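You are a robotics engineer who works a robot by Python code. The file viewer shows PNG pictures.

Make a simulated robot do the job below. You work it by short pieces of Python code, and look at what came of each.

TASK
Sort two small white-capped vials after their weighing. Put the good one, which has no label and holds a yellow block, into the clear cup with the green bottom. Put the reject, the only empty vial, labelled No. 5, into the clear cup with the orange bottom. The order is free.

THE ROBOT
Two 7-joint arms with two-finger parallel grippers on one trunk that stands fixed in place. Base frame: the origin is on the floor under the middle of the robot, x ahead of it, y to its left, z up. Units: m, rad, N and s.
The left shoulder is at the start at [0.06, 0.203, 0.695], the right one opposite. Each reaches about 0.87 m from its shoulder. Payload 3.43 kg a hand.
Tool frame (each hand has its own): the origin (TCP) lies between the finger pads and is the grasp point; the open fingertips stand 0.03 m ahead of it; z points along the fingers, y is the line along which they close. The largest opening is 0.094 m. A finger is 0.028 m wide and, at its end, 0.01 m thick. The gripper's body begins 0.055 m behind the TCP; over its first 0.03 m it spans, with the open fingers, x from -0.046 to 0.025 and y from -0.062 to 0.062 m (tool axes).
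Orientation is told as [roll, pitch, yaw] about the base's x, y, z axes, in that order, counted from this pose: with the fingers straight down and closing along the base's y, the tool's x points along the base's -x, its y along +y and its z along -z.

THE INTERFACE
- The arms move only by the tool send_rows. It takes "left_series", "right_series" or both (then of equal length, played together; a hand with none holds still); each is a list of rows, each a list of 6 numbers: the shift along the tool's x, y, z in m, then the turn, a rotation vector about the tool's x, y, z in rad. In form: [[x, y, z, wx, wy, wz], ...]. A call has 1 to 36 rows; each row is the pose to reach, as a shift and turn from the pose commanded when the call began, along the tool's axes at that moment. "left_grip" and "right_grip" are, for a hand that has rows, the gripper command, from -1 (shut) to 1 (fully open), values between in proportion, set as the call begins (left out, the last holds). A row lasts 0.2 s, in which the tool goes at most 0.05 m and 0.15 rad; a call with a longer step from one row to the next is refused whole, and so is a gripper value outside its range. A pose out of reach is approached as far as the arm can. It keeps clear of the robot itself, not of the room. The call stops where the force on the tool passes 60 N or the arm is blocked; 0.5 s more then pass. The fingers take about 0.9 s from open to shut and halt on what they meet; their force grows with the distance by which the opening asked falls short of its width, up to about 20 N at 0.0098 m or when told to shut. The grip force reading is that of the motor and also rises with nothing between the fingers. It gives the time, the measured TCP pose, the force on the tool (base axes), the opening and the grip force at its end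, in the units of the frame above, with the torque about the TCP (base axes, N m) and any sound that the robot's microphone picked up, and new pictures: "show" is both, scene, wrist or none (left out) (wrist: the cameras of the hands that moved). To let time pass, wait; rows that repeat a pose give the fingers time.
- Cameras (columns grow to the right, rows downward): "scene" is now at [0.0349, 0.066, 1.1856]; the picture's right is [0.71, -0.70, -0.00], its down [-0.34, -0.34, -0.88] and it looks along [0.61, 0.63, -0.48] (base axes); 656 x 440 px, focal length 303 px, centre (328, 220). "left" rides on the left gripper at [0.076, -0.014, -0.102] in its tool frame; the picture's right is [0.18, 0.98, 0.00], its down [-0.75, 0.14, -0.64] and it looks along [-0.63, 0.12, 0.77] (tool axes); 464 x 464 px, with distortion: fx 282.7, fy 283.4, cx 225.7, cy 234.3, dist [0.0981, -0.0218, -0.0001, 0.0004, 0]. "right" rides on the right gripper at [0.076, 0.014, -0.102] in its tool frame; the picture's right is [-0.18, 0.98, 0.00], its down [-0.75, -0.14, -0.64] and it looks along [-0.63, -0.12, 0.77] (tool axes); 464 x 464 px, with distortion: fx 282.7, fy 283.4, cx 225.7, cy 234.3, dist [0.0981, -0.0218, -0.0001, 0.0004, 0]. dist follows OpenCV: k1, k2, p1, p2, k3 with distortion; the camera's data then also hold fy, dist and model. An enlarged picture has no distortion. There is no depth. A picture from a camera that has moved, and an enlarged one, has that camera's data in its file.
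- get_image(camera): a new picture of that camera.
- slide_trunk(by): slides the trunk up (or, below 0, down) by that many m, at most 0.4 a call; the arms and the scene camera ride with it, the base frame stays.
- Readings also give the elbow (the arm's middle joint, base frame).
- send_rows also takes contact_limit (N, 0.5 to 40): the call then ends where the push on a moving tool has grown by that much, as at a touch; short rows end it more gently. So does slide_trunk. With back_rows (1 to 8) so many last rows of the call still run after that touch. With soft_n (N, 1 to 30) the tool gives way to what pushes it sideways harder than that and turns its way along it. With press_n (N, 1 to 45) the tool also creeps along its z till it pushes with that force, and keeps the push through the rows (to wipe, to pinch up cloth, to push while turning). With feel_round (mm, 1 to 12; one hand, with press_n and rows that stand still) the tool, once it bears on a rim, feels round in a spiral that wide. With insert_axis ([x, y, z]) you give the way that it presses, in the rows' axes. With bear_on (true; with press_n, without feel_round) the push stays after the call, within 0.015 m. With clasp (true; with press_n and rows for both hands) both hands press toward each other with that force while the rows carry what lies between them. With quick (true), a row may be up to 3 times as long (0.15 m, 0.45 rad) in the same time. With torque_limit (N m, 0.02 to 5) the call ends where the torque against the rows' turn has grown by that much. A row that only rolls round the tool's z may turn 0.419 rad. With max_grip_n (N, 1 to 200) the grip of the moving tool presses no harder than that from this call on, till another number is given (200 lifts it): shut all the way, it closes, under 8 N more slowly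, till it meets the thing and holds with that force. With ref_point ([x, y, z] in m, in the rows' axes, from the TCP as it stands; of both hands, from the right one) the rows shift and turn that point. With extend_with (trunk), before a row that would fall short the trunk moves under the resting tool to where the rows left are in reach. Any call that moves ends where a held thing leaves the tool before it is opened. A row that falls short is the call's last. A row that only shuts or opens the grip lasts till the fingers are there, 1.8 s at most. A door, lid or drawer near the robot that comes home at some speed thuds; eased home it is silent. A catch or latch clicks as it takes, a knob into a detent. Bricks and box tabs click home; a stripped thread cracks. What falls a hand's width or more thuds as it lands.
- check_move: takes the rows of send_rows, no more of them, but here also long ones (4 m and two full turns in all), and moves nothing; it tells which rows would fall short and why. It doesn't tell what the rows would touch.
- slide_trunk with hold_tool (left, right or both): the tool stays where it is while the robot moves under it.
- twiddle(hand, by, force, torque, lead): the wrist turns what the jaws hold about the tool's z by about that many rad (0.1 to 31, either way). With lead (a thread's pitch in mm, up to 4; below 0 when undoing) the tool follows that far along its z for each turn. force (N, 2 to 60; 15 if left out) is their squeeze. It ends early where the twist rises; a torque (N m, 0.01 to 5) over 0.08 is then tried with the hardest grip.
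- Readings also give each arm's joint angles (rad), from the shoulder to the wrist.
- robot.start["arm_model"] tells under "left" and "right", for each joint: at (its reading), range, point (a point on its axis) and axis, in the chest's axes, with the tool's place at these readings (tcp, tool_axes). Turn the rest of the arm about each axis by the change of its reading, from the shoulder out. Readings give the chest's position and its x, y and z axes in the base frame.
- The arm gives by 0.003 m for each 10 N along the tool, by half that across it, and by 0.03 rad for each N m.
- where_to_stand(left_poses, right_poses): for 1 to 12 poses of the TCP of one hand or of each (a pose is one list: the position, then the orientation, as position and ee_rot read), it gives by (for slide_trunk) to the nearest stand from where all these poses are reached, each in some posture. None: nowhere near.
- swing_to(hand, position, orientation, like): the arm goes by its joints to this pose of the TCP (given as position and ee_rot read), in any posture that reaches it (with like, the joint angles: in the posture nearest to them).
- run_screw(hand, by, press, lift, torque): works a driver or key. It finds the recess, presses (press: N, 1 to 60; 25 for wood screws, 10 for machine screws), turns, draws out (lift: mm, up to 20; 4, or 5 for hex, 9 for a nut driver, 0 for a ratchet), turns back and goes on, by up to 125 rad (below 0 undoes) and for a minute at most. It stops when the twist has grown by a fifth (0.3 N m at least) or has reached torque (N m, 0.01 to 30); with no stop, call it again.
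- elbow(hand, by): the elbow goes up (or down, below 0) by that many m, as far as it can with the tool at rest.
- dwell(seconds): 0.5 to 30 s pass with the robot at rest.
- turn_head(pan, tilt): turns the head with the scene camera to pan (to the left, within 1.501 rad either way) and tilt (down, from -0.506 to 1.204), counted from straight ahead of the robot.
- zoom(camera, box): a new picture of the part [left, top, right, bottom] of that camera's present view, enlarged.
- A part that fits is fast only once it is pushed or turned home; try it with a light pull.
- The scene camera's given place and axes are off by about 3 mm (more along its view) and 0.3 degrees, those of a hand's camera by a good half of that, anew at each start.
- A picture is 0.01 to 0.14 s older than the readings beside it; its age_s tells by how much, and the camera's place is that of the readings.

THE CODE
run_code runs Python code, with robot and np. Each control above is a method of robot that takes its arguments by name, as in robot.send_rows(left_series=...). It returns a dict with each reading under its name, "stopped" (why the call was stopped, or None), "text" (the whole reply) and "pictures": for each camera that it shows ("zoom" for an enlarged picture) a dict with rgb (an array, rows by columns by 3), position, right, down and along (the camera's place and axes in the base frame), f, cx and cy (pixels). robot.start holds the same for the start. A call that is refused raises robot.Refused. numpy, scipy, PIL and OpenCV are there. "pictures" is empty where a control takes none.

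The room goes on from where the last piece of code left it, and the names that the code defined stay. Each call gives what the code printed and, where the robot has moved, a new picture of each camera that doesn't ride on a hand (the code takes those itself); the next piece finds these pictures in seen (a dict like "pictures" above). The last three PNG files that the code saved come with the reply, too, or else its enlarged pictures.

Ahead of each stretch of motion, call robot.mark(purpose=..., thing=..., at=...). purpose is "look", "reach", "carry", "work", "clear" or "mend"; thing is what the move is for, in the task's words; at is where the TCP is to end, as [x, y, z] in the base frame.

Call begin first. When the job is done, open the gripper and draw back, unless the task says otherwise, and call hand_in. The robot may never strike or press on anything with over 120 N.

Request:
begin()

```text
The code runs in /workdir/runs/start0.
time: 0.0
left_position: [0.1513, 0.4755, 0.9805]
left_ee_rot: [-0.001, 0.001, 0.0]
left_ft_force: [0.3, 0.1, 0.1]
left_torque: [-0.02, 0.03, -0.01]
left_finger_gap: 0.0938
left_grip_force: 0.0
left_joint angles: [1.314, -0.426, 0.197, 1.306, -0.073, 1.937, -1.159]
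left_elbow: [0.041, 0.2164, 1.0376]
right_position: [0.3135, 0.0068, 0.9826]
right_ee_rot: [0.001, 0.001, -0.001]
right_ft_force: [0.5, 0.1, -1.4]
right_torque: [-0.02, 0.01, 0.01]
right_finger_gap: 0.094
right_grip_force: 0.1
right_joint angles: [-1.23, 0.302, -0.377, 1.166, -0.126, 1.957, 0.82]
right_elbow: [0.1181, -0.1968, 1.0338]
trunk travel left (down, up): [-0.25, 0.0]
chest position: [0.0008, 0.0012, 0.694]
chest axes: [[1.0, 0.0004, -0.001], [-0.0004, 1.0, -0.0009], [0.001, 0.0009, 1.0]]
head pan, tilt: [0.794, 0.501]
at 0 s; pictures: scene
```

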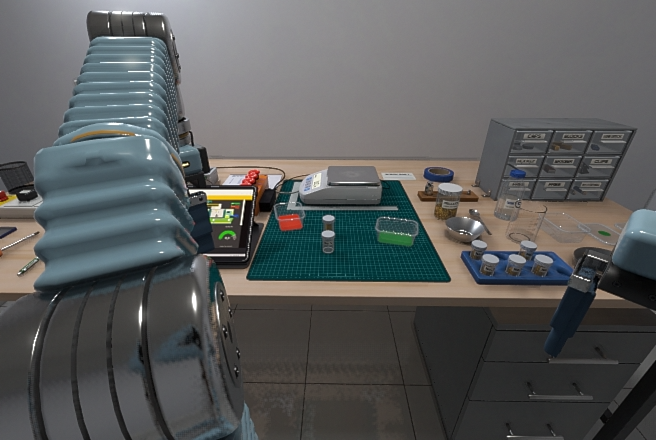

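```python
from PIL import Image
print(robot.start.keys())
p=robot.start['pictures']['scene']
print({k:v for k,v in p.items() if k!='rgb'})
z1=robot.zoom(camera='scene',box=[250,160,450,294])
z2=robot.zoom(camera='scene',box=[300,200,360,260])
z3=robot.zoom(camera='scene',box=[430,160,630,294])
print(z1['text'],z2['text'])
print(robot.start['arm_model'])
```

```text
dict_keys(['stopped', 'text', 'time', 'left_position', 'left_ee_rot', 'left_ft_force', 'left_torque', 'left_finger_gap', 'left_grip_force', 'left_joint angles', 'left_elbow', 'right_position', 'right_ee_rot', 'right_ft_force', 'right_torque', 'right_finger_gap', 'right_grip_force', 'right_joint angles', 'right_elbow', 'trunk travel left (down, up)', 'chest position', 'chest axes', 'head pan, tilt', 'pictures', 'arm_model'])
{'position': array([0.0349, 0.066 , 1.1856]), 'right': array([ 7.135e-01, -7.007e-01, -1.000e-04]), 'down': array([-0.3378, -0.3439, -0.8761]), 'along': array([ 0.6139,  0.6251, -0.482 ]), 'f': 302.6, 'cx': 328.0, 'cy': 220.0, 'age_s': 0.04}
3.28 times; it has an f, cx and cy of its own 7.33 times; it has an f, cx and cy of its own
{'left': {'at': [1.31458, -0.42656, 0.19757, 1.30603, -0.07295, 1.93714, -1.1582], 'range': [[-2.25147, 2.25147], [-1.46608, 2.05949], [-2.56563, 2.56563], [0.03491, 2.56563], [-2.86234, 2.86234], [-2.00713, 2.00713], [-3.00197, 3.00197]], 'point': [[0.0595, 0.1468, -0.1508], [0.0593, 0.2022, 0.0013], [0.0484, 0.1955, 0.1035], [0.0382, 0.2129, 0.3456], [0.0684, 0.2887, 0.416], [0.1489, 0.4729, 0.4935], [0.149, 0.473, 0.4235]], 'axis': [[-0.0009, 0.342, 0.9397], [-0.9673, 0.2381, -0.0876], [0.1058, 0.0647, -0.9923], [-0.9032, 0.4238, -0.0687], [-0.3739, -0.855, -0.3594], [-0.9162, 0.4008, -0.0006], [-0.0011, -0.0009, 1.0]], 'slides': [False, False, False, False,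 False, False, False], 'tcp': [0.1491, 0.4731, 0.2885], 'tool_axes': [[-1.0, -0.0001, -0.0011], [-0.0001, 1.0, 0.0009], [0.0011, 0.0009, -1.0]]}, 'right': {'at': [-1.23011, 0.30212, -0.37786, 1.16658, -0.12636, 1.95651, 0.821], 'range': [[-2.25147, 2.25147], [-1.46608, 2.05949], [-2.56563, 2.56563], [0.03491, 2.56563], [-2.86234, 2.86234], [-2.00713, 2.00713], [-3.00197, 3.00197]], 'point': [[0.0595, -0.1478, -0.1511], [0.0593, -0.2035, 0.0009], [0.0694, -0.2102, 0.1032], [0.1166, -0.1978, 0.3412], [0.1746, -0.1423, 0.4131], [0.3105, 0.0037, 0.4945], [0.3106, 0.0038, 0.4245]], 'axis': [[0.0009, 0.3438, -0.9391], [-0.9427, 0.3137, 0.1139], [0.0984, -0.0649, 0.993], [-0.7585, 0.6411, 0.1171], [0.631, 0.6776, 0.3778], [-0.732, 0.6813, 0.0004], [0.0009, 0.0016, -1.0]], 'slides': [False, False, False, False, False, False, False], 'tcp': [0.3107, 0.004, 0.2895], 'tool_axes': [[-1.0, -0.0002, -0.0009], [-0.0002, 1.0, 0.0016], [0.0009, 0.0016, -1.0]]}}
at 0 s; pictures: 002_zoom.png, 003_zoom.png, 004_zoom.png
```

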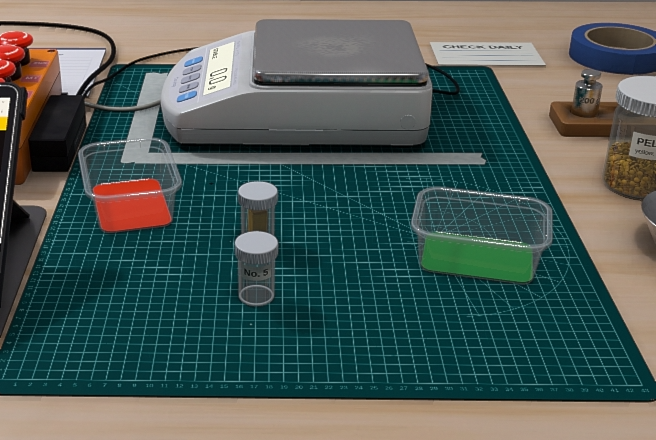

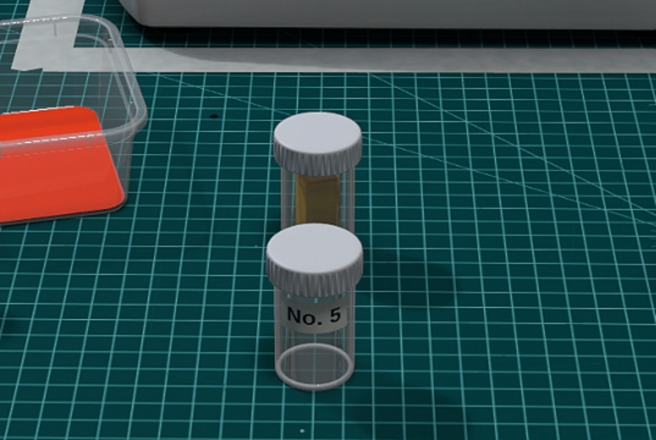

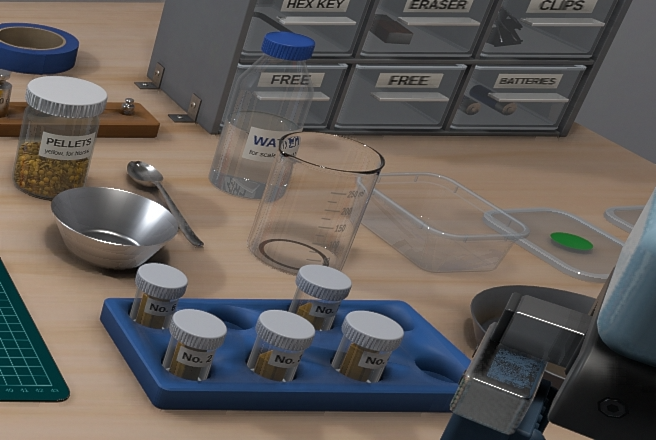

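```python
gl=robot.get_image(camera='left'); gr=robot.get_image(camera='right')
for n,g in(('left',gl),('right',gr)):
    p=g['pictures'][n]; print({k:v for k,v in p.items() if k!='rgb'})
    Image.fromarray(p['rgb']).save(n+'.png')
z4=robot.zoom(camera='scene',box=[240,200,460,300])
Image.fromarray(z4['pictures']['zoom']['rgb']).save('z4.png')
print({k:v for k,v in z4['pictures']['zoom'].items() if k!='rgb'},z4['pictures']['zoom']['rgb'].shape)
```

```text
{'position': array([0.075 , 0.4623, 1.0836]), 'right': array([-0.1849,  0.9827, -0.002 ]), 'down': array([0.7535, 0.143 , 0.6416]), 'along': array([ 0.6309,  0.1172, -0.7669]), 'f': 282.7, 'cx': 225.7, 'cy': 234.3, 'fy': 283.4, 'dist': array([ 0.0981, -0.0218, -0.0001,  0.0004,  0.    ]), 'model': 'radial', 'age_s': 0.041}
{'position': array([0.2357, 0.0183, 1.084 ]), 'right': array([ 1.824e-01,  9.832e-01, -4.000e-04]), 'down': array([ 0.7548, -0.1398,  0.6408]), 'along': array([ 0.63  , -0.1172, -0.7677]), 'f': 282.7, 'cx': 225.7, 'cy': 234.3, 'fy': 283.4, 'dist': array([ 0.0981, -0.0218, -0.0001,  0.0004,  0.    ]), 'model': 'radial', 'age_s': 0.048}
{'position': array([0.0349, 0.066 , 1.1856]), 'right': array([ 7.135e-01, -7.007e-01, -1.000e-04]), 'down': array([-0.3378, -0.3439, -0.8761]), 'along': array([ 0.6139,  0.6251, -0.482 ]), 'f': 902.4, 'cx': 262.4, 'cy': 130.5, 'age_s': 0.04} (440, 656, 3)
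at 0 s; pictures: left.png, right.png, z4.png
```

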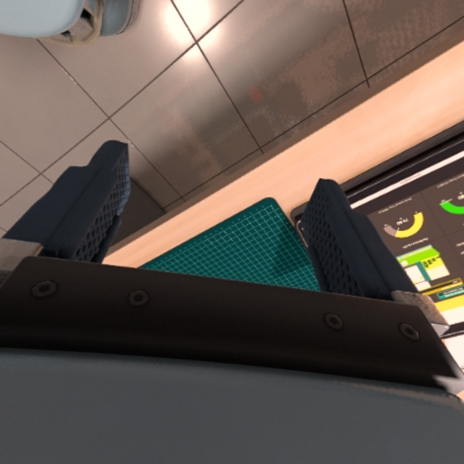

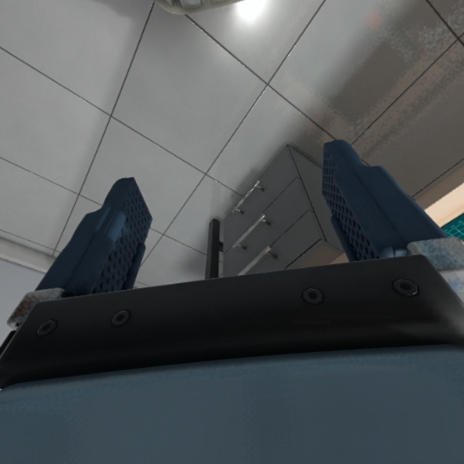

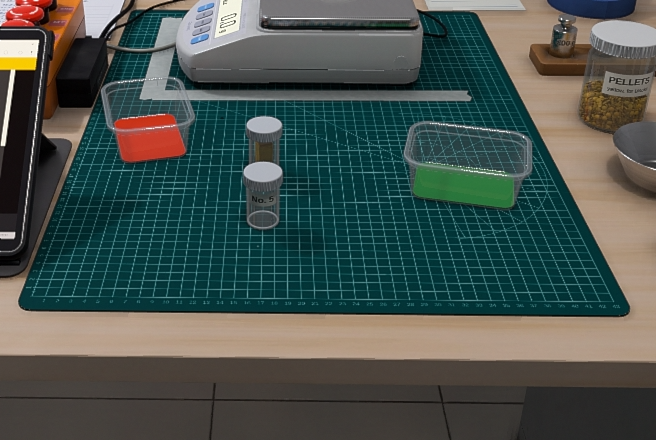

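```python
import cv2
def ray(p,u,v):
    if 'dist' in p and p['dist'] is not None and np.any(p['dist']):
        K=np.array([[p['f'],0,p['cx']],[0,p.get('fy',p['f']),p['cy']],[0,0,1]])
        x,y=cv2.undistortPoints(np.array([[[u,v]]],float),K,np.array(p['dist'],float))[0,0]
    else:
        x=(u-p['cx'])/p['f']; y=(v-p['cy'])/p.get('fy',p['f'])
    d=np.array(p['along'])+x*np.array(p['right'])+y*np.array(p['down'])
    return np.array(p['position'],float),d/np.linalg.norm(d)
def onz(p,u,v,z):
    o,d=ray(p,u,v); return o+d*(z-o[2])/d[2]
def proj(p,X):
    d=np.array(X)-p['position']; x=d@p['right']/(d@p['along']); y=d@p['down']/(d@p['along'])
    if 'dist' in p and np.any(p['dist']):
        k1,k2,p1,p2,k3=p['dist']; r2=x*x+y*y; s=1+k1*r2+k2*r2*r2+k3*r2**3
        x,y=x*s+2*p1*x*y+p2*(r2+2*x*x), y*s+p1*(r2+2*y*y)+2*p2*x*y
    return np.array([p['cx']+p['f']*x,p['cy']+p.get('fy',p['f'])*y])
def tri(rs):
    A=np.zeros((3,3));b=np.zeros(3)
    for o,d in rs:
        M=np.eye(3)-np.outer(d,d);A+=M;b+=M@o
    X=np.linalg.solve(A,b)
    return X,[np.linalg.norm(np.cross(X-o,d)) for o,d in rs]
def zm(cam,box,name=None):
    p=robot.zoom(camera=cam,box=box)['pictures']['zoom']
    if name: Image.fromarray(p['rgb']).save(name)
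    return p
A=zm('left',[220,180,320,280],'a.png')
B=zm('scene',[240,240,340,307],'b.png')
C=zm('scene',[370,240,470,307],'c.png')
print(A['rgb'].shape,B['rgb'].shape)
```

```text
(464, 464, 3) (440, 656, 3)
at 0 s; pictures: a.png, b.png, c.png
```

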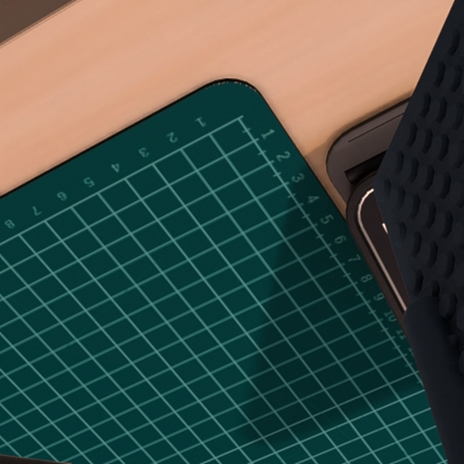

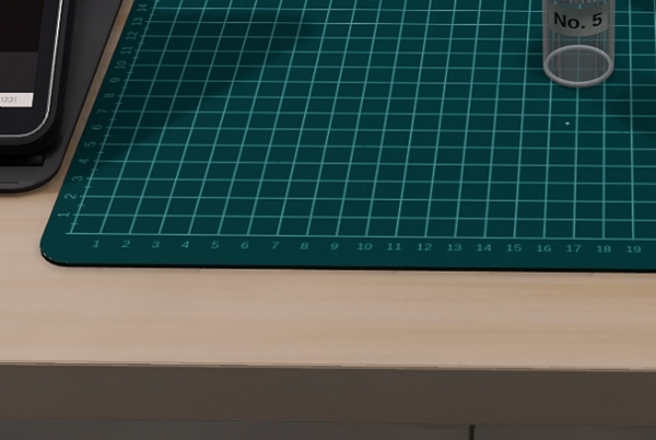

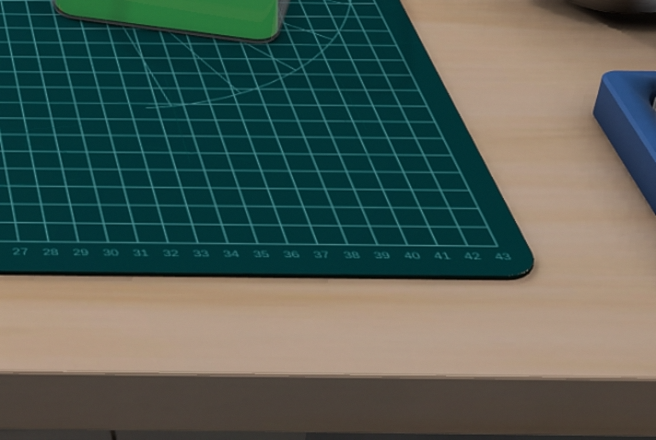

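```python
X,e=tri([ray(A,240.5,117),ray(B,67,233.5)]);print(X,e)
for z in (0.74,0.75,0.76,0.77,0.78,X[2]):
    a=onz(B,67,233.5,z);b=onz(C,497,245.5,z);print(z,a,b,np.linalg.norm(a-b), np.degrees(np.arctan2(*(b-a)[[1,0]])))
V=zm('scene',[303,208,353,258],'a.png')
O=zm('scene',[265,195,320,240],'b.png')
G=zm('scene',[365,205,430,255],'c.png')
print(V['rgb'].shape,O['rgb'].shape,G['rgb'].shape)
```

```text
[0.28334927 0.56615564 0.75240579] [np.float64(0.00012514574962711386), np.float64(0.00012514574962696376)]
0.74 [0.29031644 0.58039094 0.74      ] [0.60374896 0.26344551 0.74      ] 0.4457514450764839 -45.31928908661426
0.75 [0.28458447 0.56884715 0.75      ] [0.59098305 0.2590145  0.75      ] 0.4357480463988249 -45.31928908661425
0.76 [0.27885251 0.55730337 0.76      ] [0.57821714 0.2545835  0.76      ] 0.4257446477211659 -45.319289086614255
0.77 [0.27312054 0.54575959 0.77      ] [0.56545123 0.2501525  0.77      ] 0.41574124904350696 -45.31928908661427
0.78 [0.26738857 0.53421581 0.78      ] [0.55268532 0.24572149 0.78      ] 0.4057378503658479 -45.31928908661425
0.7524057882511914 [0.28320548 0.56606996 0.75240579] [0.58791184 0.2579485  0.75240579] 0.43334144049775525 -45.31928908661425
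(440, 656, 3) (440, 656, 3) (440, 656, 3)
at 0 s; pictures: a.png, b.png, c.png
```

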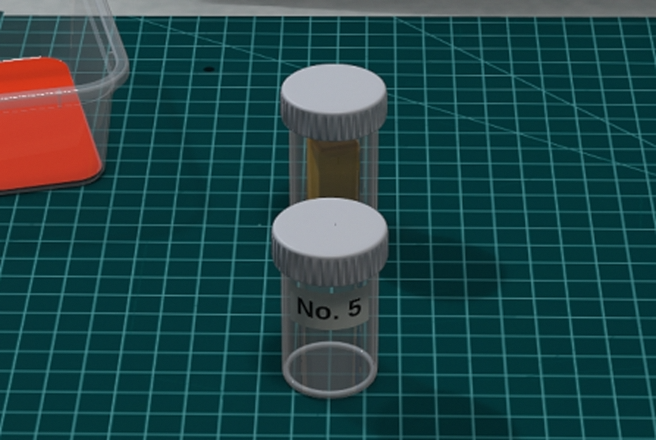

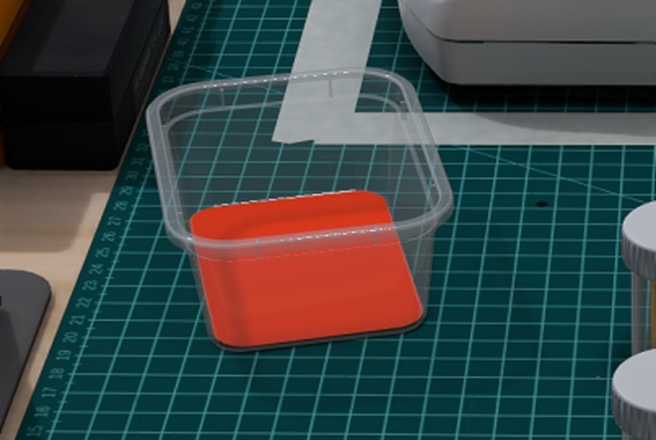

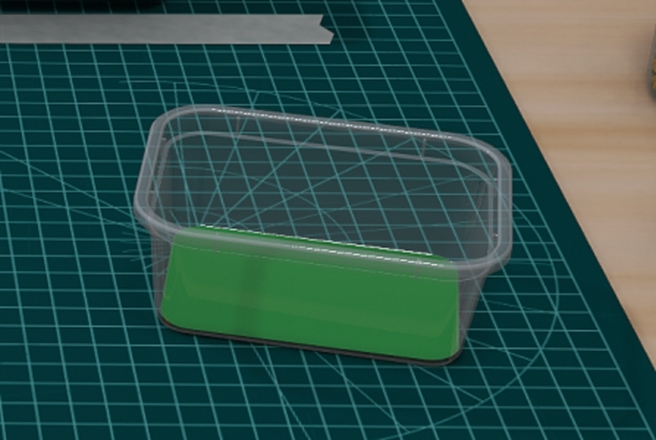

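```python
Z=0.754
b5=onz(V,329.5,369.5,Z+0.001);print('No5 base',b5, np.linalg.norm(onz(V,282,369,Z)-onz(V,377,369,Z)))
for h in (0.04,0.045,0.05,0.052,0.055,0.06):
    t=onz(V,330,228,Z+h);g=onz(V,334,89.5,Z+h)
    print(h,t,g,np.linalg.norm(onz(V,272,233,Z+h-.002)-onz(V,389,233,Z+h-.002)),np.linalg.norm(onz(V,281,94,Z+h-.002)-onz(V,387,94,Z+h-.002)))
print('orange bottom')
ob=[onz(O,u,v,Z+.002) for u,v in[(188,209),(382,187),(428,324),(216,354)]];print(np.array(ob),np.mean(ob,0),[np.linalg.norm(ob[i]-ob[i-1]) for i in range(4)])
for h in (0.03,0.035,0.04,0.045,0.05):
    r=[onz(O,u,v,Z+h) for u,v in[(143,92),(400,62),(462,222),(172,256)]];print(h,np.mean(r,0),[round(np.linalg.norm(r[i]-r[i-1]),4) for i in range(4)])
print('green bottom')
gb=[onz(G,u,v,Z+.002) for u,v in[(177,224),(459,256),(459,366),(155,327)]];print(np.array(gb),np.mean(gb,0),[np.linalg.norm(gb[i]-gb[i-1]) for i in range(4)])
for h in (0.03,0.035,0.04,0.045,0.05):
    r=[onz(G,u,v,Z+h) for u,v in[(158,100),(511,141),(513,279),(126,227)]];print(h,np.mean(r,0),[round(np.linalg.norm(r[i]-r[i-1]),4) for i in range(4)])
S=zm('scene',[170,130,330,290],'a.png')
```

```text
No5 base [0.47459195 0.51310986 0.755     ] 0.027075969828247844
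0.04 [0.48396765 0.52245893 0.794     ] [0.54220145 0.57991487 0.794     ] 0.0330072105876141 0.03276361294487978
0.045 [0.47823389 0.5166308  0.799     ] [0.53572416 0.57335314 0.799     ] 0.03258791167262913 0.03234740851214495
0.05 [0.47250014 0.51080267 0.804     ] [0.52924687 0.5667914  0.804     ] 0.0321686127576442 0.03193120407941028
0.052 [0.47020664 0.50847142 0.806     ] [0.52665595 0.56416671 0.806     ] 0.032000893191650254 0.031764722306316176
0.055 [0.46676638 0.50497455 0.809     ] [0.52276958 0.56022967 0.809     ] 0.031749313842659256 0.031514999646675375
0.06 [0.46103263 0.49914642 0.814     ] [0.51629229 0.55366794 0.814     ] 0.03133001492767432 0.031098795213940544
orange bottom
[[0.49090923 0.74439199 0.756     ]
 [0.54282923 0.71380487 0.756     ]
 [0.49820992 0.63904074 0.756     ]
 [0.44466742 0.66816619 0.756     ]] [0.49415395 0.69135095 0.756     ] [np.float64(0.08915536242199537), np.float64(0.06025991733219167), np.float64(0.08706639873282834), np.float64(0.060951549371442086)]
0.03 [0.50479281 0.70647352 0.784     ] [np.float64(0.1078), np.float64(0.0811), np.float64(0.1099), np.float64(0.0823)]
0.035 [0.49894255 0.6984995  0.789     ] [np.float64(0.1065), np.float64(0.08), np.float64(0.1086), np.float64(0.0813)]
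0.04 [0.49309229 0.69052548 0.794     ] [np.float64(0.1051), np.float64(0.079), np.float64(0.1072), np.float64(0.0802)]
0.045 [0.48724203 0.68255145 0.799     ] [np.float64(0.1038), np.float64(0.078), np.float64(0.1058), np.float64(0.0792)]
0.05 [0.48139177 0.67457743 0.804     ] [np.float64(0.1024), np.float64(0.077), np.float64(0.1045), np.float64(0.0782)]
green bottom
[[0.64341619 0.47861488 0.756     ]
 [0.68989794 0.40593437 0.756     ]
 [0.63677367 0.37301217 0.756     ]
 [0.59075141 0.44710747 0.756     ]] [0.6402098  0.42616722 0.756     ] [np.float64(0.06137016564173446), np.float64(0.08627287681299818), np.float64(0.06249847970834998), np.float64(0.08722477729094744)]
0.03 [0.65487706 0.43498523 0.784     ] [np.float64(0.0818), np.float64(0.1092), np.float64(0.0835), np.float64(0.11)]
0.035 [0.64715822 0.43039129 0.789     ] [np.float64(0.0808), np.float64(0.1079), np.float64(0.0824), np.float64(0.1086)]
0.04 [0.63943939 0.42579735 0.794     ] [np.float64(0.0798), np.float64(0.1065), np.float64(0.0814), np.float64(0.1073)]
0.045 [0.63172055 0.42120341 0.799     ] [np.float64(0.0788), np.float64(0.1052), np.float64(0.0804), np.float64(0.1059)]
0.05 [0.62400171 0.41660947 0.804     ] [np.float64(0.0778), np.float64(0.1038), np.float64(0.0793), np.float64(0.1045)]
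at 0 s; pictures: a.png
```

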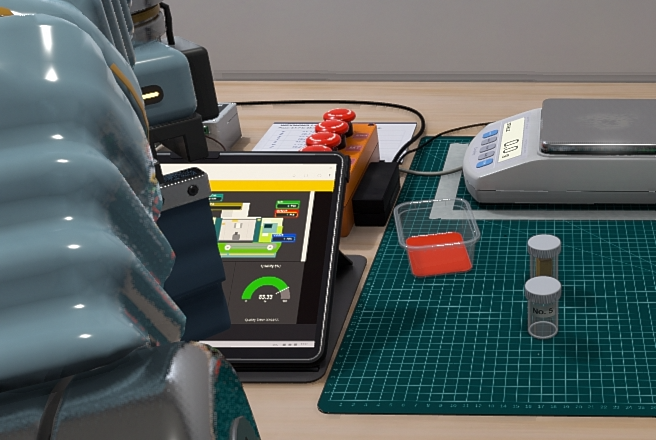

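```python
from scipy.spatial.transform import Rotation as Rot
R0=np.diag([-1.,1,-1])
def Rof(e): return Rot.from_euler('xyz',e).as_matrix()@R0
def Rlean(az,th): return Rof([0,-np.radians(th),np.radians(az)])
def eul(R): return Rot.from_matrix(R@R0.T).as_euler('xyz')
print(Rlean(45,30))
def pose(P,az,th): return list(map(float,P))+list(map(float,eul(Rlean(az,th))))
for nm,P,az in [('no5',(0.4746,0.513),45),('or',(0.494,0.691),59),('or',(0.494,0.691),45),('good',(0.532,0.5695),40),('gr',(0.64,0.426),32)]:
    for th in (15,20,25,30,35,40):
        out=[]
        for z in (0.805,0.87):
            r=robot.where_to_stand(left_poses=[pose((*P,z),az,th)])
            out.append(r['text'][:60])
        print(nm,az,th,out)
F=zm('left',[280,160,464,344],'a.png')
F2=zm('scene',[520,210,656,370],'b.png')
F3=zm('left',[0,120,184,304],'c.png')
```

```text
[[-6.12372436e-01 -7.07106781e-01  3.53553391e-01]
 [-6.12372436e-01  7.07106781e-01  3.53553391e-01]
 [-5.00000000e-01  2.77555756e-17 -8.66025404e-01]]
no5 45 15 ['by: 0.0', 'by: 0.0']
no5 45 20 ['by: 0.0', 'by: 0.0']
no5 45 25 ['by: 0.0', 'by: 0.0']
no5 45 30 ['by: 0.0', 'by: 0.0']
no5 45 35 ['by: 0.0', 'by: 0.0']
no5 45 40 ['by: 0.0', 'by: 0.0']
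or 59 15 ['by: None', 'by: None']
or 59 20 ['by: None', 'by: None']
or 59 25 ['by: None', 'by: None']
or 59 30 ['by: 0.0', 'by: None']
or 59 35 ['by: 0.0', 'by: None']
or 59 40 ['by: 0.0', 'by: 0.0']
or 45 15 ['by: None', 'by: None']
or 45 20 ['by: None', 'by: None']
or 45 25 ['by: None', 'by: None']
or 45 30 ['by: 0.0', 'by: None']
or 45 35 ['by: 0.0', 'by: None']
or 45 40 ['by: 0.0', 'by: 0.0']
good 40 15 ['by: 0.0', 'by: None']
good 40 20 ['by: 0.0', 'by: None']
good 40 25 ['by: 0.0', 'by: 0.0']
good 40 30 ['by: 0.0', 'by: 0.0']
good 40 35 ['by: 0.0', 'by: 0.0']
good 40 40 ['by: 0.0', 'by: 0.0']
gr 32 15 ['by: None', 'by: None']
gr 32 20 ['by: 0.0', 'by: None']
gr 32 25 ['by: 0.0', 'by: None']
gr 32 30 ['by: 0.0', 'by: 0.0']
gr 32 35 ['by: 0.0', 'by: 0.0']
gr 32 40 ['by: 0.0', 'by: 0.0']
at 0 s; pictures: scene, a.png, b.png, c.png
```

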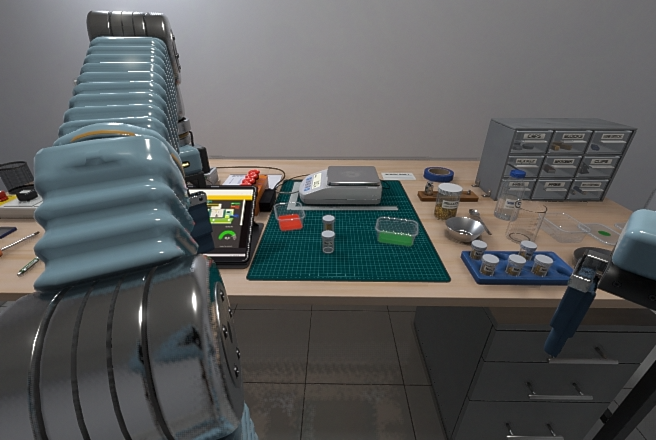

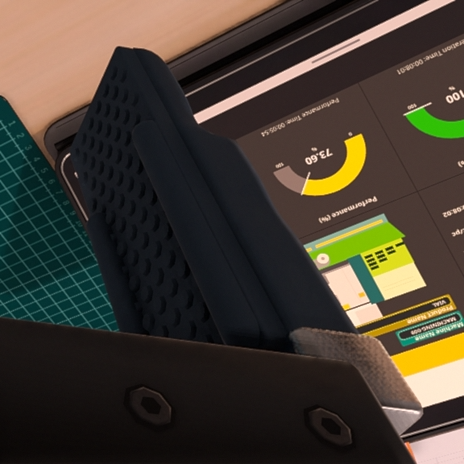

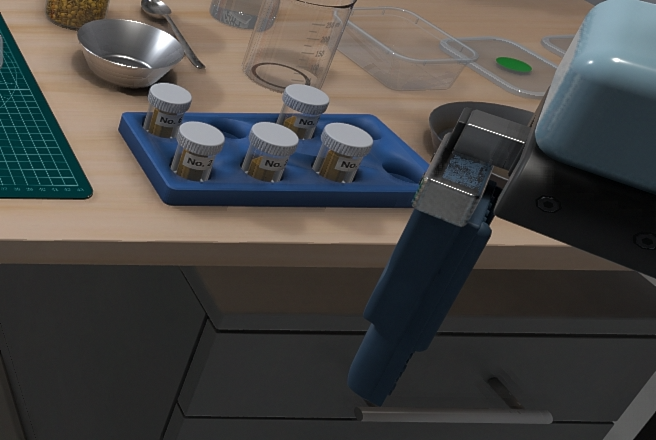

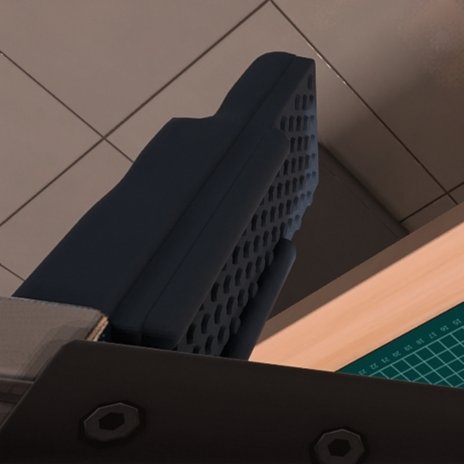

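```python
st=robot.start
Pt=np.array(st['left_position']);Rt=Rof(st['left_ee_rot'])
def tool_on_x(p,u,v,x,Pt=Pt,Rt=Rt):
    o,d=ray(p,u,v);o=Rt.T@(o-Pt);d=Rt.T@d
    return o+d*(x-o[0])/d[0]
for p,pts in((F,[(117,46),(150,50),(170,70),(197,125),(238,142),(300,245),(345,320),(135,125),(215,340),(385,345),(420,410)]),(F3,[(314,60),(275,52),(250,65),(215,115),(172,118),(130,175),(15,295),(290,140)])):
    for u,v in pts: print((u,v),[np.round(tool_on_x(p,u,v,x),4) for x in (0.010,0.014)])
print('inner far corner', tool_on_x(F,72,148,-0.012), tool_on_x(F3,318,185,-0.012))
def uv(X):
    d=np.array(X[:2])-np.array([0.2833,0.5662]); a=np.radians(-45.3)
    return np.round([d@[np.cos(a),np.sin(a)],d@[-np.sin(a),np.cos(a)],X[2]],4)
print('tablet bottom right',uv(onz(S,323,365,0.757)),'stand rear right',uv(onz(S,365,258,0.754)))
o,d=ray(S,349,157)
for z in (0.8,0.82,0.84,0.86,0.88,0.9): print(uv(onz(S,349,157,z)))
print('adapter',uv(onz(S,386,226,0.752)),uv(onz(S,387,198,0.785)),uv(onz(S,399,162,0.785)))
print('scale', uv(onz(S,480,205,0.754)))
```

```text
(117, 46) [array([0.01  , 0.0512, 0.0369]), array([0.014 , 0.0473, 0.0285])]
(150, 50) [array([0.01  , 0.0591, 0.0378]), array([0.014 , 0.0547, 0.0293])]
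(170, 70) [array([0.01  , 0.0612, 0.03  ]), array([0.014 , 0.0567, 0.022 ])]
(197, 125) [array([0.01  , 0.06  , 0.0096]), array([0.014 , 0.0556, 0.0028])]
(238, 142) [array([0.01  , 0.0669, 0.0059]), array([ 0.014 ,  0.062 , -0.0007])]
(300, 245) [array([ 0.01  ,  0.0662, -0.0215]), array([ 0.014 ,  0.0614, -0.0264])]
(345, 320) [array([ 0.01  ,  0.0658, -0.0366]), array([ 0.014 ,  0.061 , -0.0406])]
(135, 125) [array([0.01  , 0.0465, 0.006 ]), array([ 0.014 ,  0.0429, -0.0006])]
(215, 340) [array([ 0.01  ,  0.0435, -0.0434]), array([ 0.014 ,  0.0401, -0.047 ])]
(385, 345) [array([ 0.01  ,  0.0698, -0.0404]), array([ 0.014 ,  0.0648, -0.0442])]
(420, 410) [array([ 0.01  ,  0.0686, -0.0507]), array([ 0.014 ,  0.0637, -0.0539])]
(314, 60) [array([ 0.01  , -0.0511,  0.0371]), array([ 0.014 , -0.0488,  0.0287])]
(275, 52) [array([ 0.01  , -0.0588,  0.0377]), array([ 0.014 , -0.0561,  0.0292])]
(250, 65) [array([ 0.01  , -0.0613,  0.0302]), array([ 0.014 , -0.0584,  0.0222])]
(215, 115) [array([ 0.01  , -0.0605,  0.0098]), array([ 0.014 , -0.0576,  0.003 ])]
(172, 118) [array([ 0.01  , -0.0662,  0.0066]), array([ 0.014, -0.063, -0.   ])]
(130, 175) [array([ 0.01  , -0.0651, -0.0111]), array([ 0.014 , -0.062 , -0.0166])]
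(15, 295) [array([ 0.01  , -0.0662, -0.0384]), array([ 0.014 , -0.063 , -0.0423])]
(290, 140) [array([ 0.01  , -0.047 ,  0.0057]), array([ 0.014 , -0.0449, -0.0009])]
inner far corner [-0.012       0.04724537  0.02804226] [-0.012      -0.048024    0.02591624]
tablet bottom right [-0.014   0.0407  0.757 ] stand rear right [-0.0168  0.2305  0.754 ]
[-0.0642  0.3941  0.8   ]
[-0.0515  0.3463  0.82  ]
[-0.0388  0.2984  0.84  ]
[-0.0261  0.2506  0.86  ]
[-0.0134  0.2027  0.88  ]
[-7.000e-04  1.549e-01  9.000e-01]
adapter [-0.0087  0.3078  0.752 ] [-0.0053  0.3122  0.785 ] [-0.0089  0.415   0.785 ]
scale [0.094  0.3596 0.754 ]
at 0 s; pictures: none, as the robot has not moved
```

```python
from scipy.interpolate import CubicSpline, PchipInterpolator
from scipy.spatial.transform import Slerp
cmd={'P':np.array(st['left_position'],float),'R':Rof(st['left_ee_rot'])}
def gcmd(w): return float(np.clip(2*w/0.094-1,-1,1))
def bez(C,s):
    C=[np.array(c,float) for c in C]
    while len(C)>1: C=[(1-s)*a+s*b for a,b in zip(C[:-1],C[1:])]
    return C[0]
def plan(ctrl,R1,n,rot_span=(0,1)):
    C=[cmd['P']]+list(ctrl)
    ss=np.linspace(0,1,400);pts=np.array([bez(C,s) for s in ss])
    L=np.r_[0,np.cumsum(np.linalg.norm(np.diff(pts,axis=0),axis=1))]
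    sl=Slerp([0,1],Rot.from_matrix([cmd['R'],R1]))
    out=[]
    for i in range(1,n+1):
        t=i/n;e=3*t*t-2*t**3
        P=np.array([np.interp(e*L[-1],L,pts[:,k]) for k in range(3)])
        a=np.clip((t-rot_span[0])/(rot_span[1]-rot_span[0]),0,1);a=3*a*a-2*a**3
        out.append((P,sl(a).as_matrix()))
    return out
def rows_of(poses):
    return [list(map(float,np.r_[cmd['R'].T@(P-cmd['P']),Rot.from_matrix(cmd['R'].T@R).as_rotvec()])) for P,R in poses]
def steps(poses):
    Q=[(cmd['P'],cmd['R'])]+poses
    return max(np.linalg.norm(a[0]-b[0]) for a,b in zip(Q,Q[1:])),max(Rot.from_matrix(a[1].T@b[1]).magnitude() for a,b in zip(Q,Q[1:]))
def go(poses,**kw):
    global last
    r=robot.send_rows(left_series=rows_of(poses),**kw);last=r
    if r['stopped']: cmd['P']=np.array(r['left_position']);cmd['R']=Rof(r['left_ee_rot'])
    else: cmd['P'],cmd['R']=poses[-1]
    print(r['text']);print('cmd',cmd['P'],eul(cmd['R']))
    return r
TH=40;SA=0.015
Rg=Rlean(47,TH)
cap5=np.array([0.4746,0.513,0.7965])
G5=cap5-SA*Rg[:,2]
pre=G5-0.065*Rg[:,2]
pl=plan([pre-0.06*Rg[:,2],pre],Rg,13)
print(G5,pre,steps(pl))
print(robot.check_move(left_series=rows_of(pl))['text'])
Ro=Rlean(59,TH)
capO=np.array([0.494,0.691,0.7985])-0.008*np.array([np.cos(np.radians(59)),np.sin(np.radians(59)),0])
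GO=capO-SA*Ro[:,2]
print(robot.check_move(left_series=rows_of([(pre,Rg),(G5,Rg),(G5+[0,0,0.06],Rg),(GO+[0,0,0.06],Ro),(GO,Ro)]))['text'])
```

```text
[0.4680243  0.50594842 0.80799067] [0.43952959 0.47539159 0.85778356] (np.float64(0.03671212105801157), 0.1226472729712528)
every row is in reach
every row is in reach
at 0 s; pictures: scene
```

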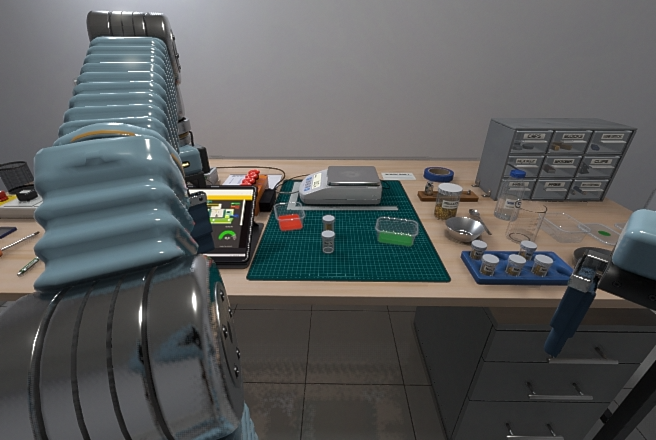

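```python
robot.mark(purpose='reach',thing='reject vial labelled No. 5',at=list(map(float,G5)))
r=go(pl,left_grip=gcmd(0.064),show='wrist')
W1=r['pictures']['left'];Image.fromarray(W1['rgb']).resize((928,928),Image.LANCZOS).save('a.png')
print(proj(W1,[0.4746,0.513,0.802])*2,proj(W1,[0.4746,0.513,0.754])*2,proj(W1,[0.532,0.5695,0.802])*2)
```

```text
time: 3.2
left_position: [0.4376, 0.476, 0.8576]
left_ee_rot: [0.002, -0.698, 0.818]
left_ft_force: [-0.5, 0.4, -0.3]
left_torque: [0.0, 0.0, -0.01]
left_finger_gap: 0.0637
left_grip_force: 0.1
left_joint angles: [1.773, -0.588, 0.976, 1.81, 0.248, 0.717, -0.009]
left_elbow: [0.121, 0.1509, 1.0285]
right_position: [0.3136, 0.0063, 0.9826]
right_ee_rot: [0.001, 0.001, -0.001]
right_ft_force: [0.2, 0.0, -0.8]
right_torque: [-0.02, 0.0, 0.03]
right_finger_gap: 0.094
right_grip_force: 0.0
right_joint angles: [-1.23, 0.302, -0.377, 1.168, -0.127, 1.957, 0.822]
right_elbow: [0.1168, -0.1965, 1.04]
left joints allow a turn about the tool's z of: [3.665, -2.094]
trunk travel left (down, up): [-0.25, 0.0]
chest position: [0.0012, 0.0011, 0.6943]
chest axes: [[1.0, 0.0, -0.0016], [0.0, 1.0, -0.0007], [0.0016, 0.0007, 1.0]]
head pan, tilt: [0.794, 0.501]
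cmd [0.43952959 0.47539159 0.85778356] [-1.66533454e-16 -6.98131701e-01  8.20304748e-01]
[446.57942868 308.19209397] [463.34948258 174.79487534] [416.95319971 383.53455074]
at 3 s; pictures: scene, a.png
```

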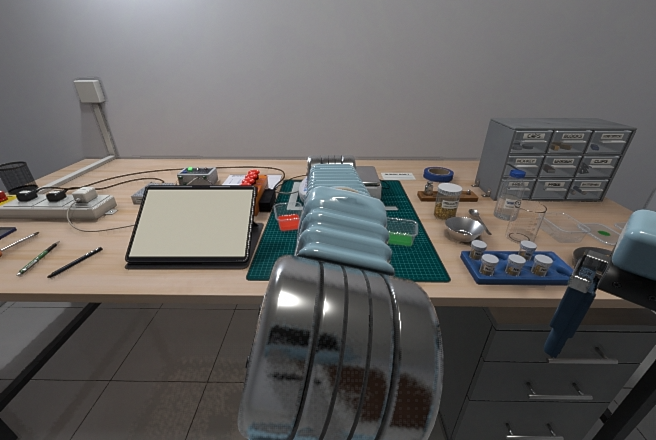

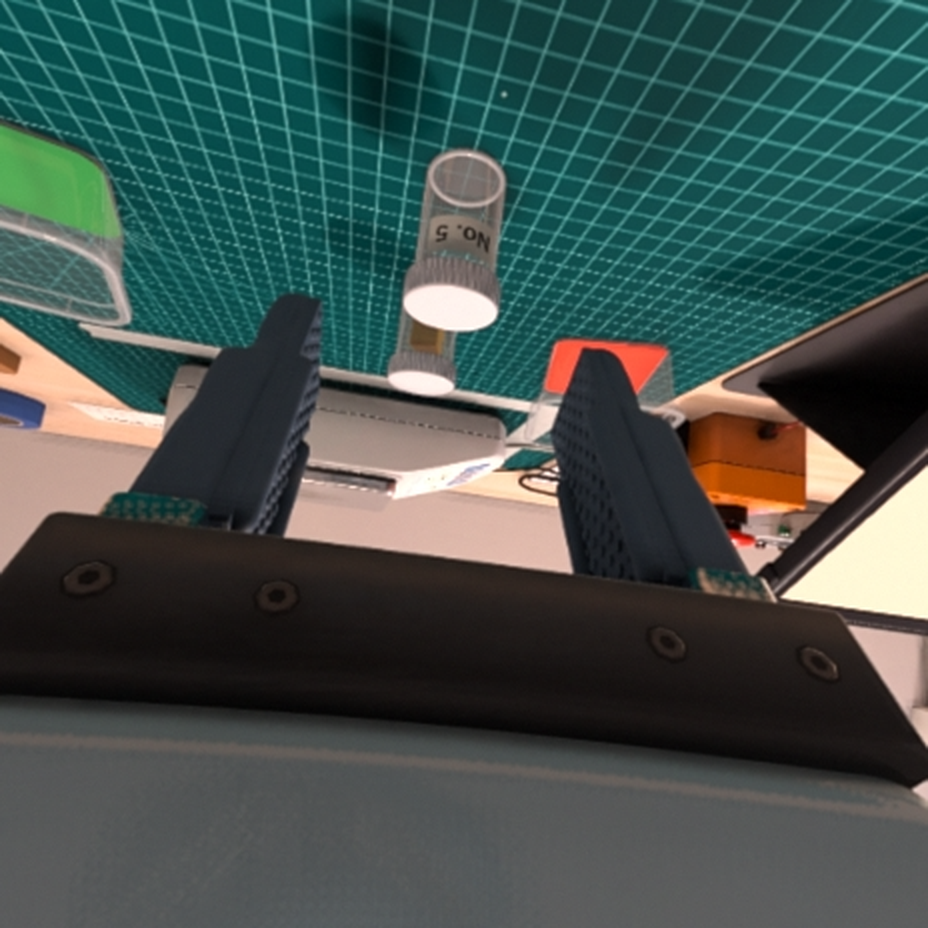

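```python
T1=zm('scene',[110,160,290,280],'a.png')
W1v=zm('left',[160,65,300,205],'b.png')
W1o=zm('left',[255,145,405,295],'c.png')
```

```text
at 3 s; pictures: a.png, b.png, c.png
```

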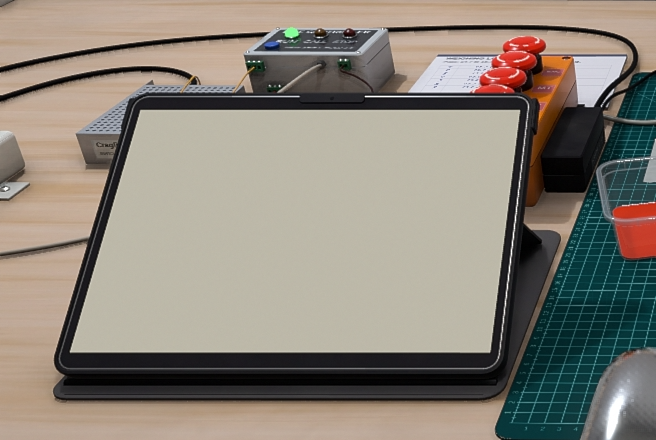

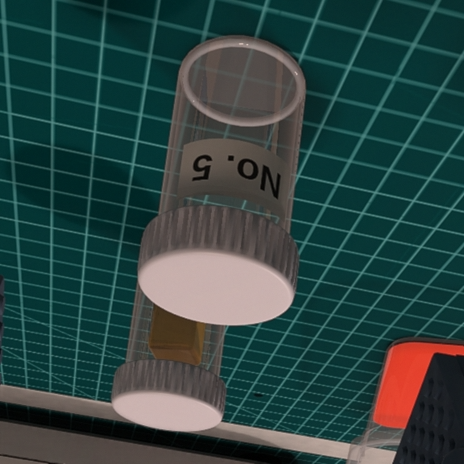

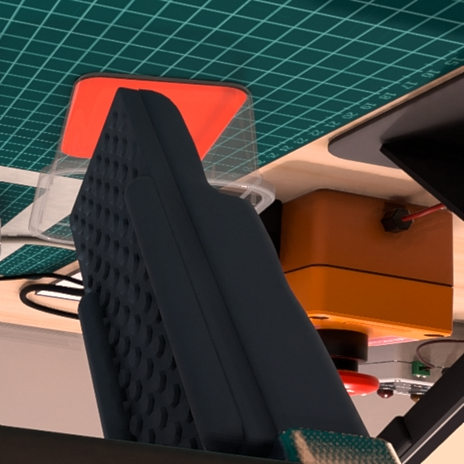

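```python
for z in (0.750,0.752,0.754,0.756):
    b=onz(W1v,242,81,z+0.001)
    print(z,'base',b,np.linalg.norm(onz(W1v,179,74,z+.001)-onz(W1v,305,88,z+.001)),'scene',onz(V,329.5,369.5,z+0.001))
for z in (0.798,0.800,0.802,0.804):
    print(z,'cap5',onz(W1v,217,287,z),np.linalg.norm(onz(W1v,138,275,z)-onz(W1v,296,293,z)),'good',onz(W1v,167,411,z),np.linalg.norm(onz(W1v,111,403,z)-onz(W1v,223,417,z)))
print(tri([ray(W1v,242,81),ray(V,329.5,369.5)]))
print('orange near corners',onz(W1o,77,76,.755),onz(W1o,252,88,.755), ob[2],ob[3])
print(tri([ray(W1o,77,76),ray(O,428,324)]),tri([ray(W1o,252,88),ray(O,216,354)]))
# grid period on the mat as seen by the hand camera
def ortho(p,z,c,half=0.12,res=0.0004):
    a=np.radians(-45.3);eu=np.array([np.cos(a),np.sin(a),0]);ev=np.array([-np.sin(a),np.cos(a),0])
    g=np.arange(-half,half,res);U,Vv=np.meshgrid(g,-g)
    X=np.array([c[0],c[1],z])+U[...,None]*eu+Vv[...,None]*ev
    d=X-p['position'];w=d@p['along'];x=d@p['right']/w;y=d@p['down']/w
    if 'dist' in p and np.any(p['dist']):
        k1,k2=p['dist'][:2];r2=x*x+y*y;s=1+k1*r2+k2*r2*r2;x=x*s;y=y*s
    return cv2.remap(p['rgb'],(p['cx']+p['f']*x-0.5).astype('f4'),(p['cy']+p.get('fy',p['f'])*y-0.5).astype('f4'),cv2.INTER_CUBIC)
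im=ortho(W1,0.753,(0.46,0.52));Image.fromarray(im).save('a.png')
def period(sig,res=0.0004):
    sig=sig-sig.mean();x=np.arange(len(sig))*res;ps=np.linspace(0.009,0.011,801)
    return ps[np.argmax([abs((sig*np.hanning(len(sig))*np.exp(2j*np.pi*x/q)).sum()) for q in ps])]
g=im[...,1].astype(float)
print(period(g[380:420,150:480].mean(0)),period(g[200:440,220:270].mean(1)))
Tt=tri([ray(W1o,329,143),ray(T1,560,232)]);print('stand rear corner',uv(Tt[0]),Tt[1])
```

```text
0.75 base [0.47700197 0.51784909 0.751     ] 0.027245438302429512 scene [0.47867641 0.51726323 0.751     ]
0.752 base [0.47536133 0.51578117 0.753     ] 0.026847404141692753 scene [0.47663418 0.51518655 0.753     ]
0.754 base [0.47372069 0.51371325 0.755     ] 0.026449369980956015 scene [0.47459195 0.51310986 0.755     ]
0.756 base [0.47208004 0.51164533 0.757     ] 0.026051335820219325 scene [0.47254972 0.51103318 0.757     ]
0.798 cap5 [0.47786557 0.51935964 0.798     ] 0.03278537448740192 good [0.53706976 0.57816541 0.798     ] 0.03297424952531515
0.8 cap5 [0.47534798 0.516177   0.8       ] 0.03205600019402252 good [0.53323506 0.57367452 0.8       ] 0.032240673340102353
0.802 cap5 [0.4728304  0.51299437 0.802     ] 0.031326625900643175 good [0.52940036 0.56918363 0.802     ] 0.03150709715488963
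0.804 cap5 [0.47031281 0.50981173 0.804     ] 0.030597251607263825 good [0.52556566 0.56469274 0.804     ] 0.030773520969676768
(array([0.46889409, 0.50747236, 0.76073231]), [np.float64(0.0002182674140602679), np.float64(0.00021826741406028298)])
orange near corners [0.49888721 0.64118315 0.755     ] [0.44668987 0.67035445 0.755     ] [0.49820992 0.63904074 0.756     ] [0.44466742 0.66816619 0.756     ]
(array([0.49737596, 0.63808121, 0.75663702]), [np.float64(0.00010031737890896788), np.float64(0.00010031737890892483)]) (array([0.44666591, 0.67089485, 0.75441526]), [np.float64(0.0003712175601615814), np.float64(0.0003712175601616642)])
0.0099825 0.009935
stand rear corner [-0.0161  0.2309  0.7535] [np.float64(0.0022096693783074783), np.float64(0.0022096693783074757)]
at 3 s; pictures: a.png
```

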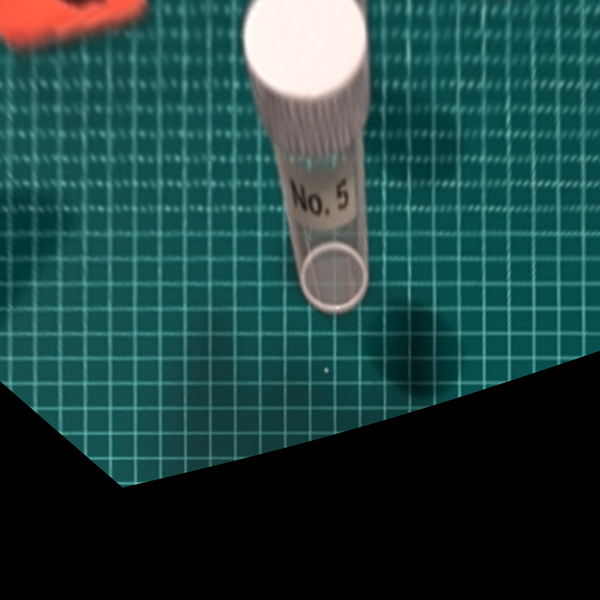

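```python
def sync(r):
    cmd['P']=np.array(r['left_position'],float);cmd['R']=Rof(r['left_ee_rot'])
sync(last)
cap5=np.array([0.475,0.5153,0.795])
G5=cap5-SA*Rg[:,2]
robot.mark(purpose='reach',thing='reject vial labelled No. 5',at=list(map(float,G5)))
r=go(plan([G5],Rg,5),show='wrist')
W2=r['pictures']['left'];Image.fromarray(W2['rgb']).resize((928,928),Image.LANCZOS).save('a.png')
print(proj(W2,cap5+[0,0,0.0055])*2,proj(W2,[0.475,0.5153,0.7535])*2)
```

```text
time: 5.3
left_position: [0.4702, 0.5064, 0.8093]
left_ee_rot: [0.002, -0.695, 0.817]
left_ft_force: [0.5, -0.8, 0.1]
left_torque: [-0.01, -0.02, -0.04]
left_finger_gap: 0.0637
left_grip_force: 0.0
left_joint angles: [2.005, -0.517, 1.21, 1.805, 0.246, 0.578, -0.003]
left_elbow: [0.1567, 0.1857, 1.0276]
right_position: [0.3136, 0.0065, 0.9826]
right_ee_rot: [-0.001, 0.001, -0.001]
right_ft_force: [0.4, 0.2, 0.3]
right_torque: [-0.01, -0.01, 0.02]
right_finger_gap: 0.094
right_grip_force: 0.0
right_joint angles: [-1.23, 0.302, -0.377, 1.164, -0.126, 1.96, 0.822]
right_elbow: [0.1195, -0.1975, 1.0353]
left joints allow a turn about the tool's z of: [3.84, -3.491]
trunk travel left (down, up): [-0.25, 0.0]
chest position: [0.0013, 0.0012, 0.6936]
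chest axes: [[1.0, 0.0, -0.0017], [0.0, 1.0, -0.0008], [0.0017, 0.0008, 1.0]]
head pan, tilt: [0.794, 0.501]
cmd [0.4684243  0.50824842 0.80649067] [-3.33066907e-16 -6.98131701e-01  8.20304748e-01]
[457.41452589 415.15288763] [478.61928846 237.44612973]
at 5 s; pictures: scene, a.png
```

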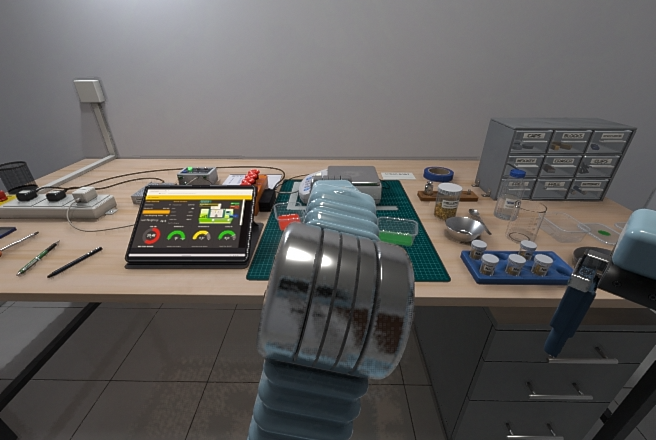

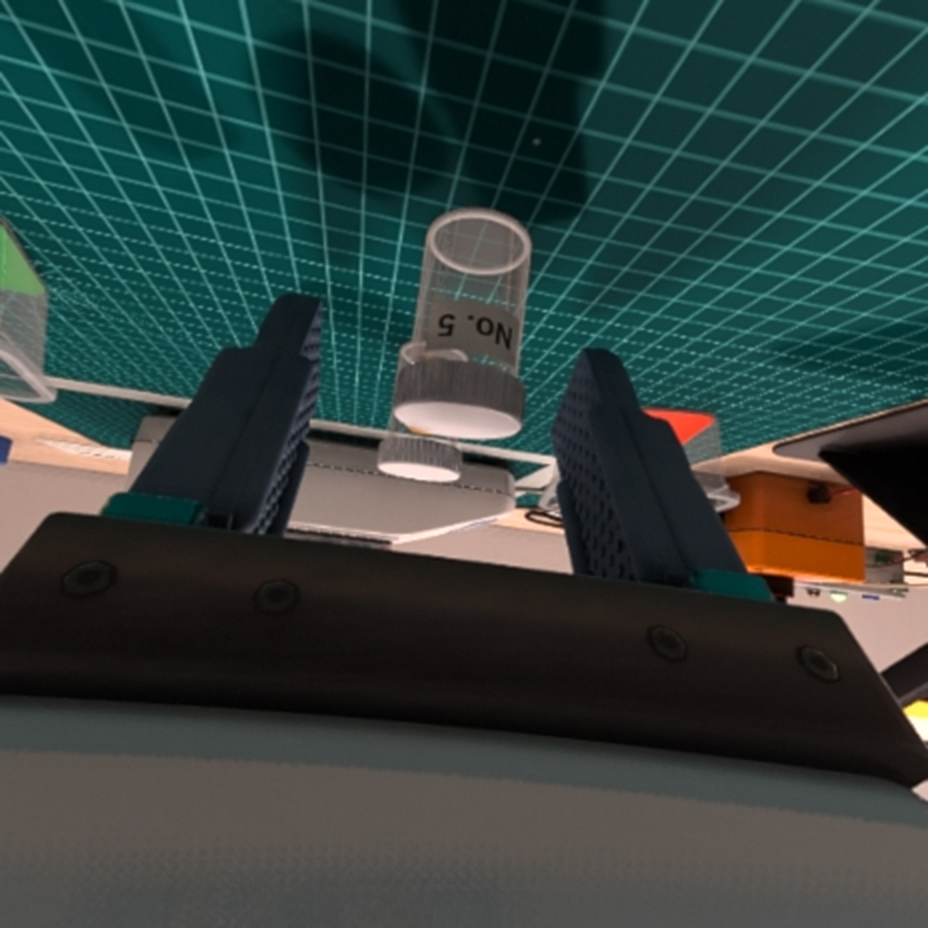

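```python
cmd['P']=G5+(pre-np.array([0.4376,0.476,0.8576]))
Rm=Rof(last['left_ee_rot']);Pm=np.array(last['left_position'])
print('cap in tool',Rm.T@(cap5-Pm), 'pad midpoint px',proj(W2,Pm+0.015*Rm[:,2])*2)
tgt=cmd['P']+0.0025*Rg[:,1]+np.array([0,0,-0.0015])
r=go([(tgt,Rg)]*2,left_grip=-1,max_grip_n=10,show='wrist')
W3=r['pictures']['left'];Image.fromarray(W3['rgb']).resize((928,928),Image.LANCZOS).save('a.png')
```

```text
cap in tool [0.00165046 0.00255711 0.01724753] pad midpoint px [448.49098331 402.63976235]
time: 6.2
left_position: [0.4668, 0.508, 0.8053]
left_ee_rot: [0.003, -0.699, 0.817]
left_ft_force: [-0.5, 0.2, -0.3]
left_torque: [0.03, 0.0, 0.02]
left_finger_gap: 0.0437
left_grip_force: 0.3
left_joint angles: [2.002, -0.511, 1.206, 1.813, 0.244, 0.569, -0.009]
left_elbow: [0.1555, 0.1914, 1.0262]
right_position: [0.3136, 0.0066, 0.9826]
right_ee_rot: [-0.001, 0.001, -0.001]
right_ft_force: [0.1, 0.0, -0.1]
right_torque: [0.01, -0.04, 0.04]
right_finger_gap: 0.094
right_grip_force: 0.2
right_joint angles: [-1.23, 0.302, -0.377, 1.164, -0.126, 1.96, 0.822]
right_elbow: [0.1195, -0.1975, 1.0353]
left joints allow a turn about the tool's z of: [3.84, -3.491]
trunk travel left (down, up): [-0.25, 0.0]
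chest position: [0.0013, 0.0012, 0.6937]
chest axes: [[1.0, 0.0, -0.0017], [0.0, 1.0, -0.0009], [0.0017, 0.0009, 1.0]]
head pan, tilt: [0.794, 0.501]
cmd [0.46852551 0.50934501 0.80517422] [-1.66533454e-16 -6.98131701e-01  8.20304748e-01]
at 6 s; pictures: scene, a.png
```

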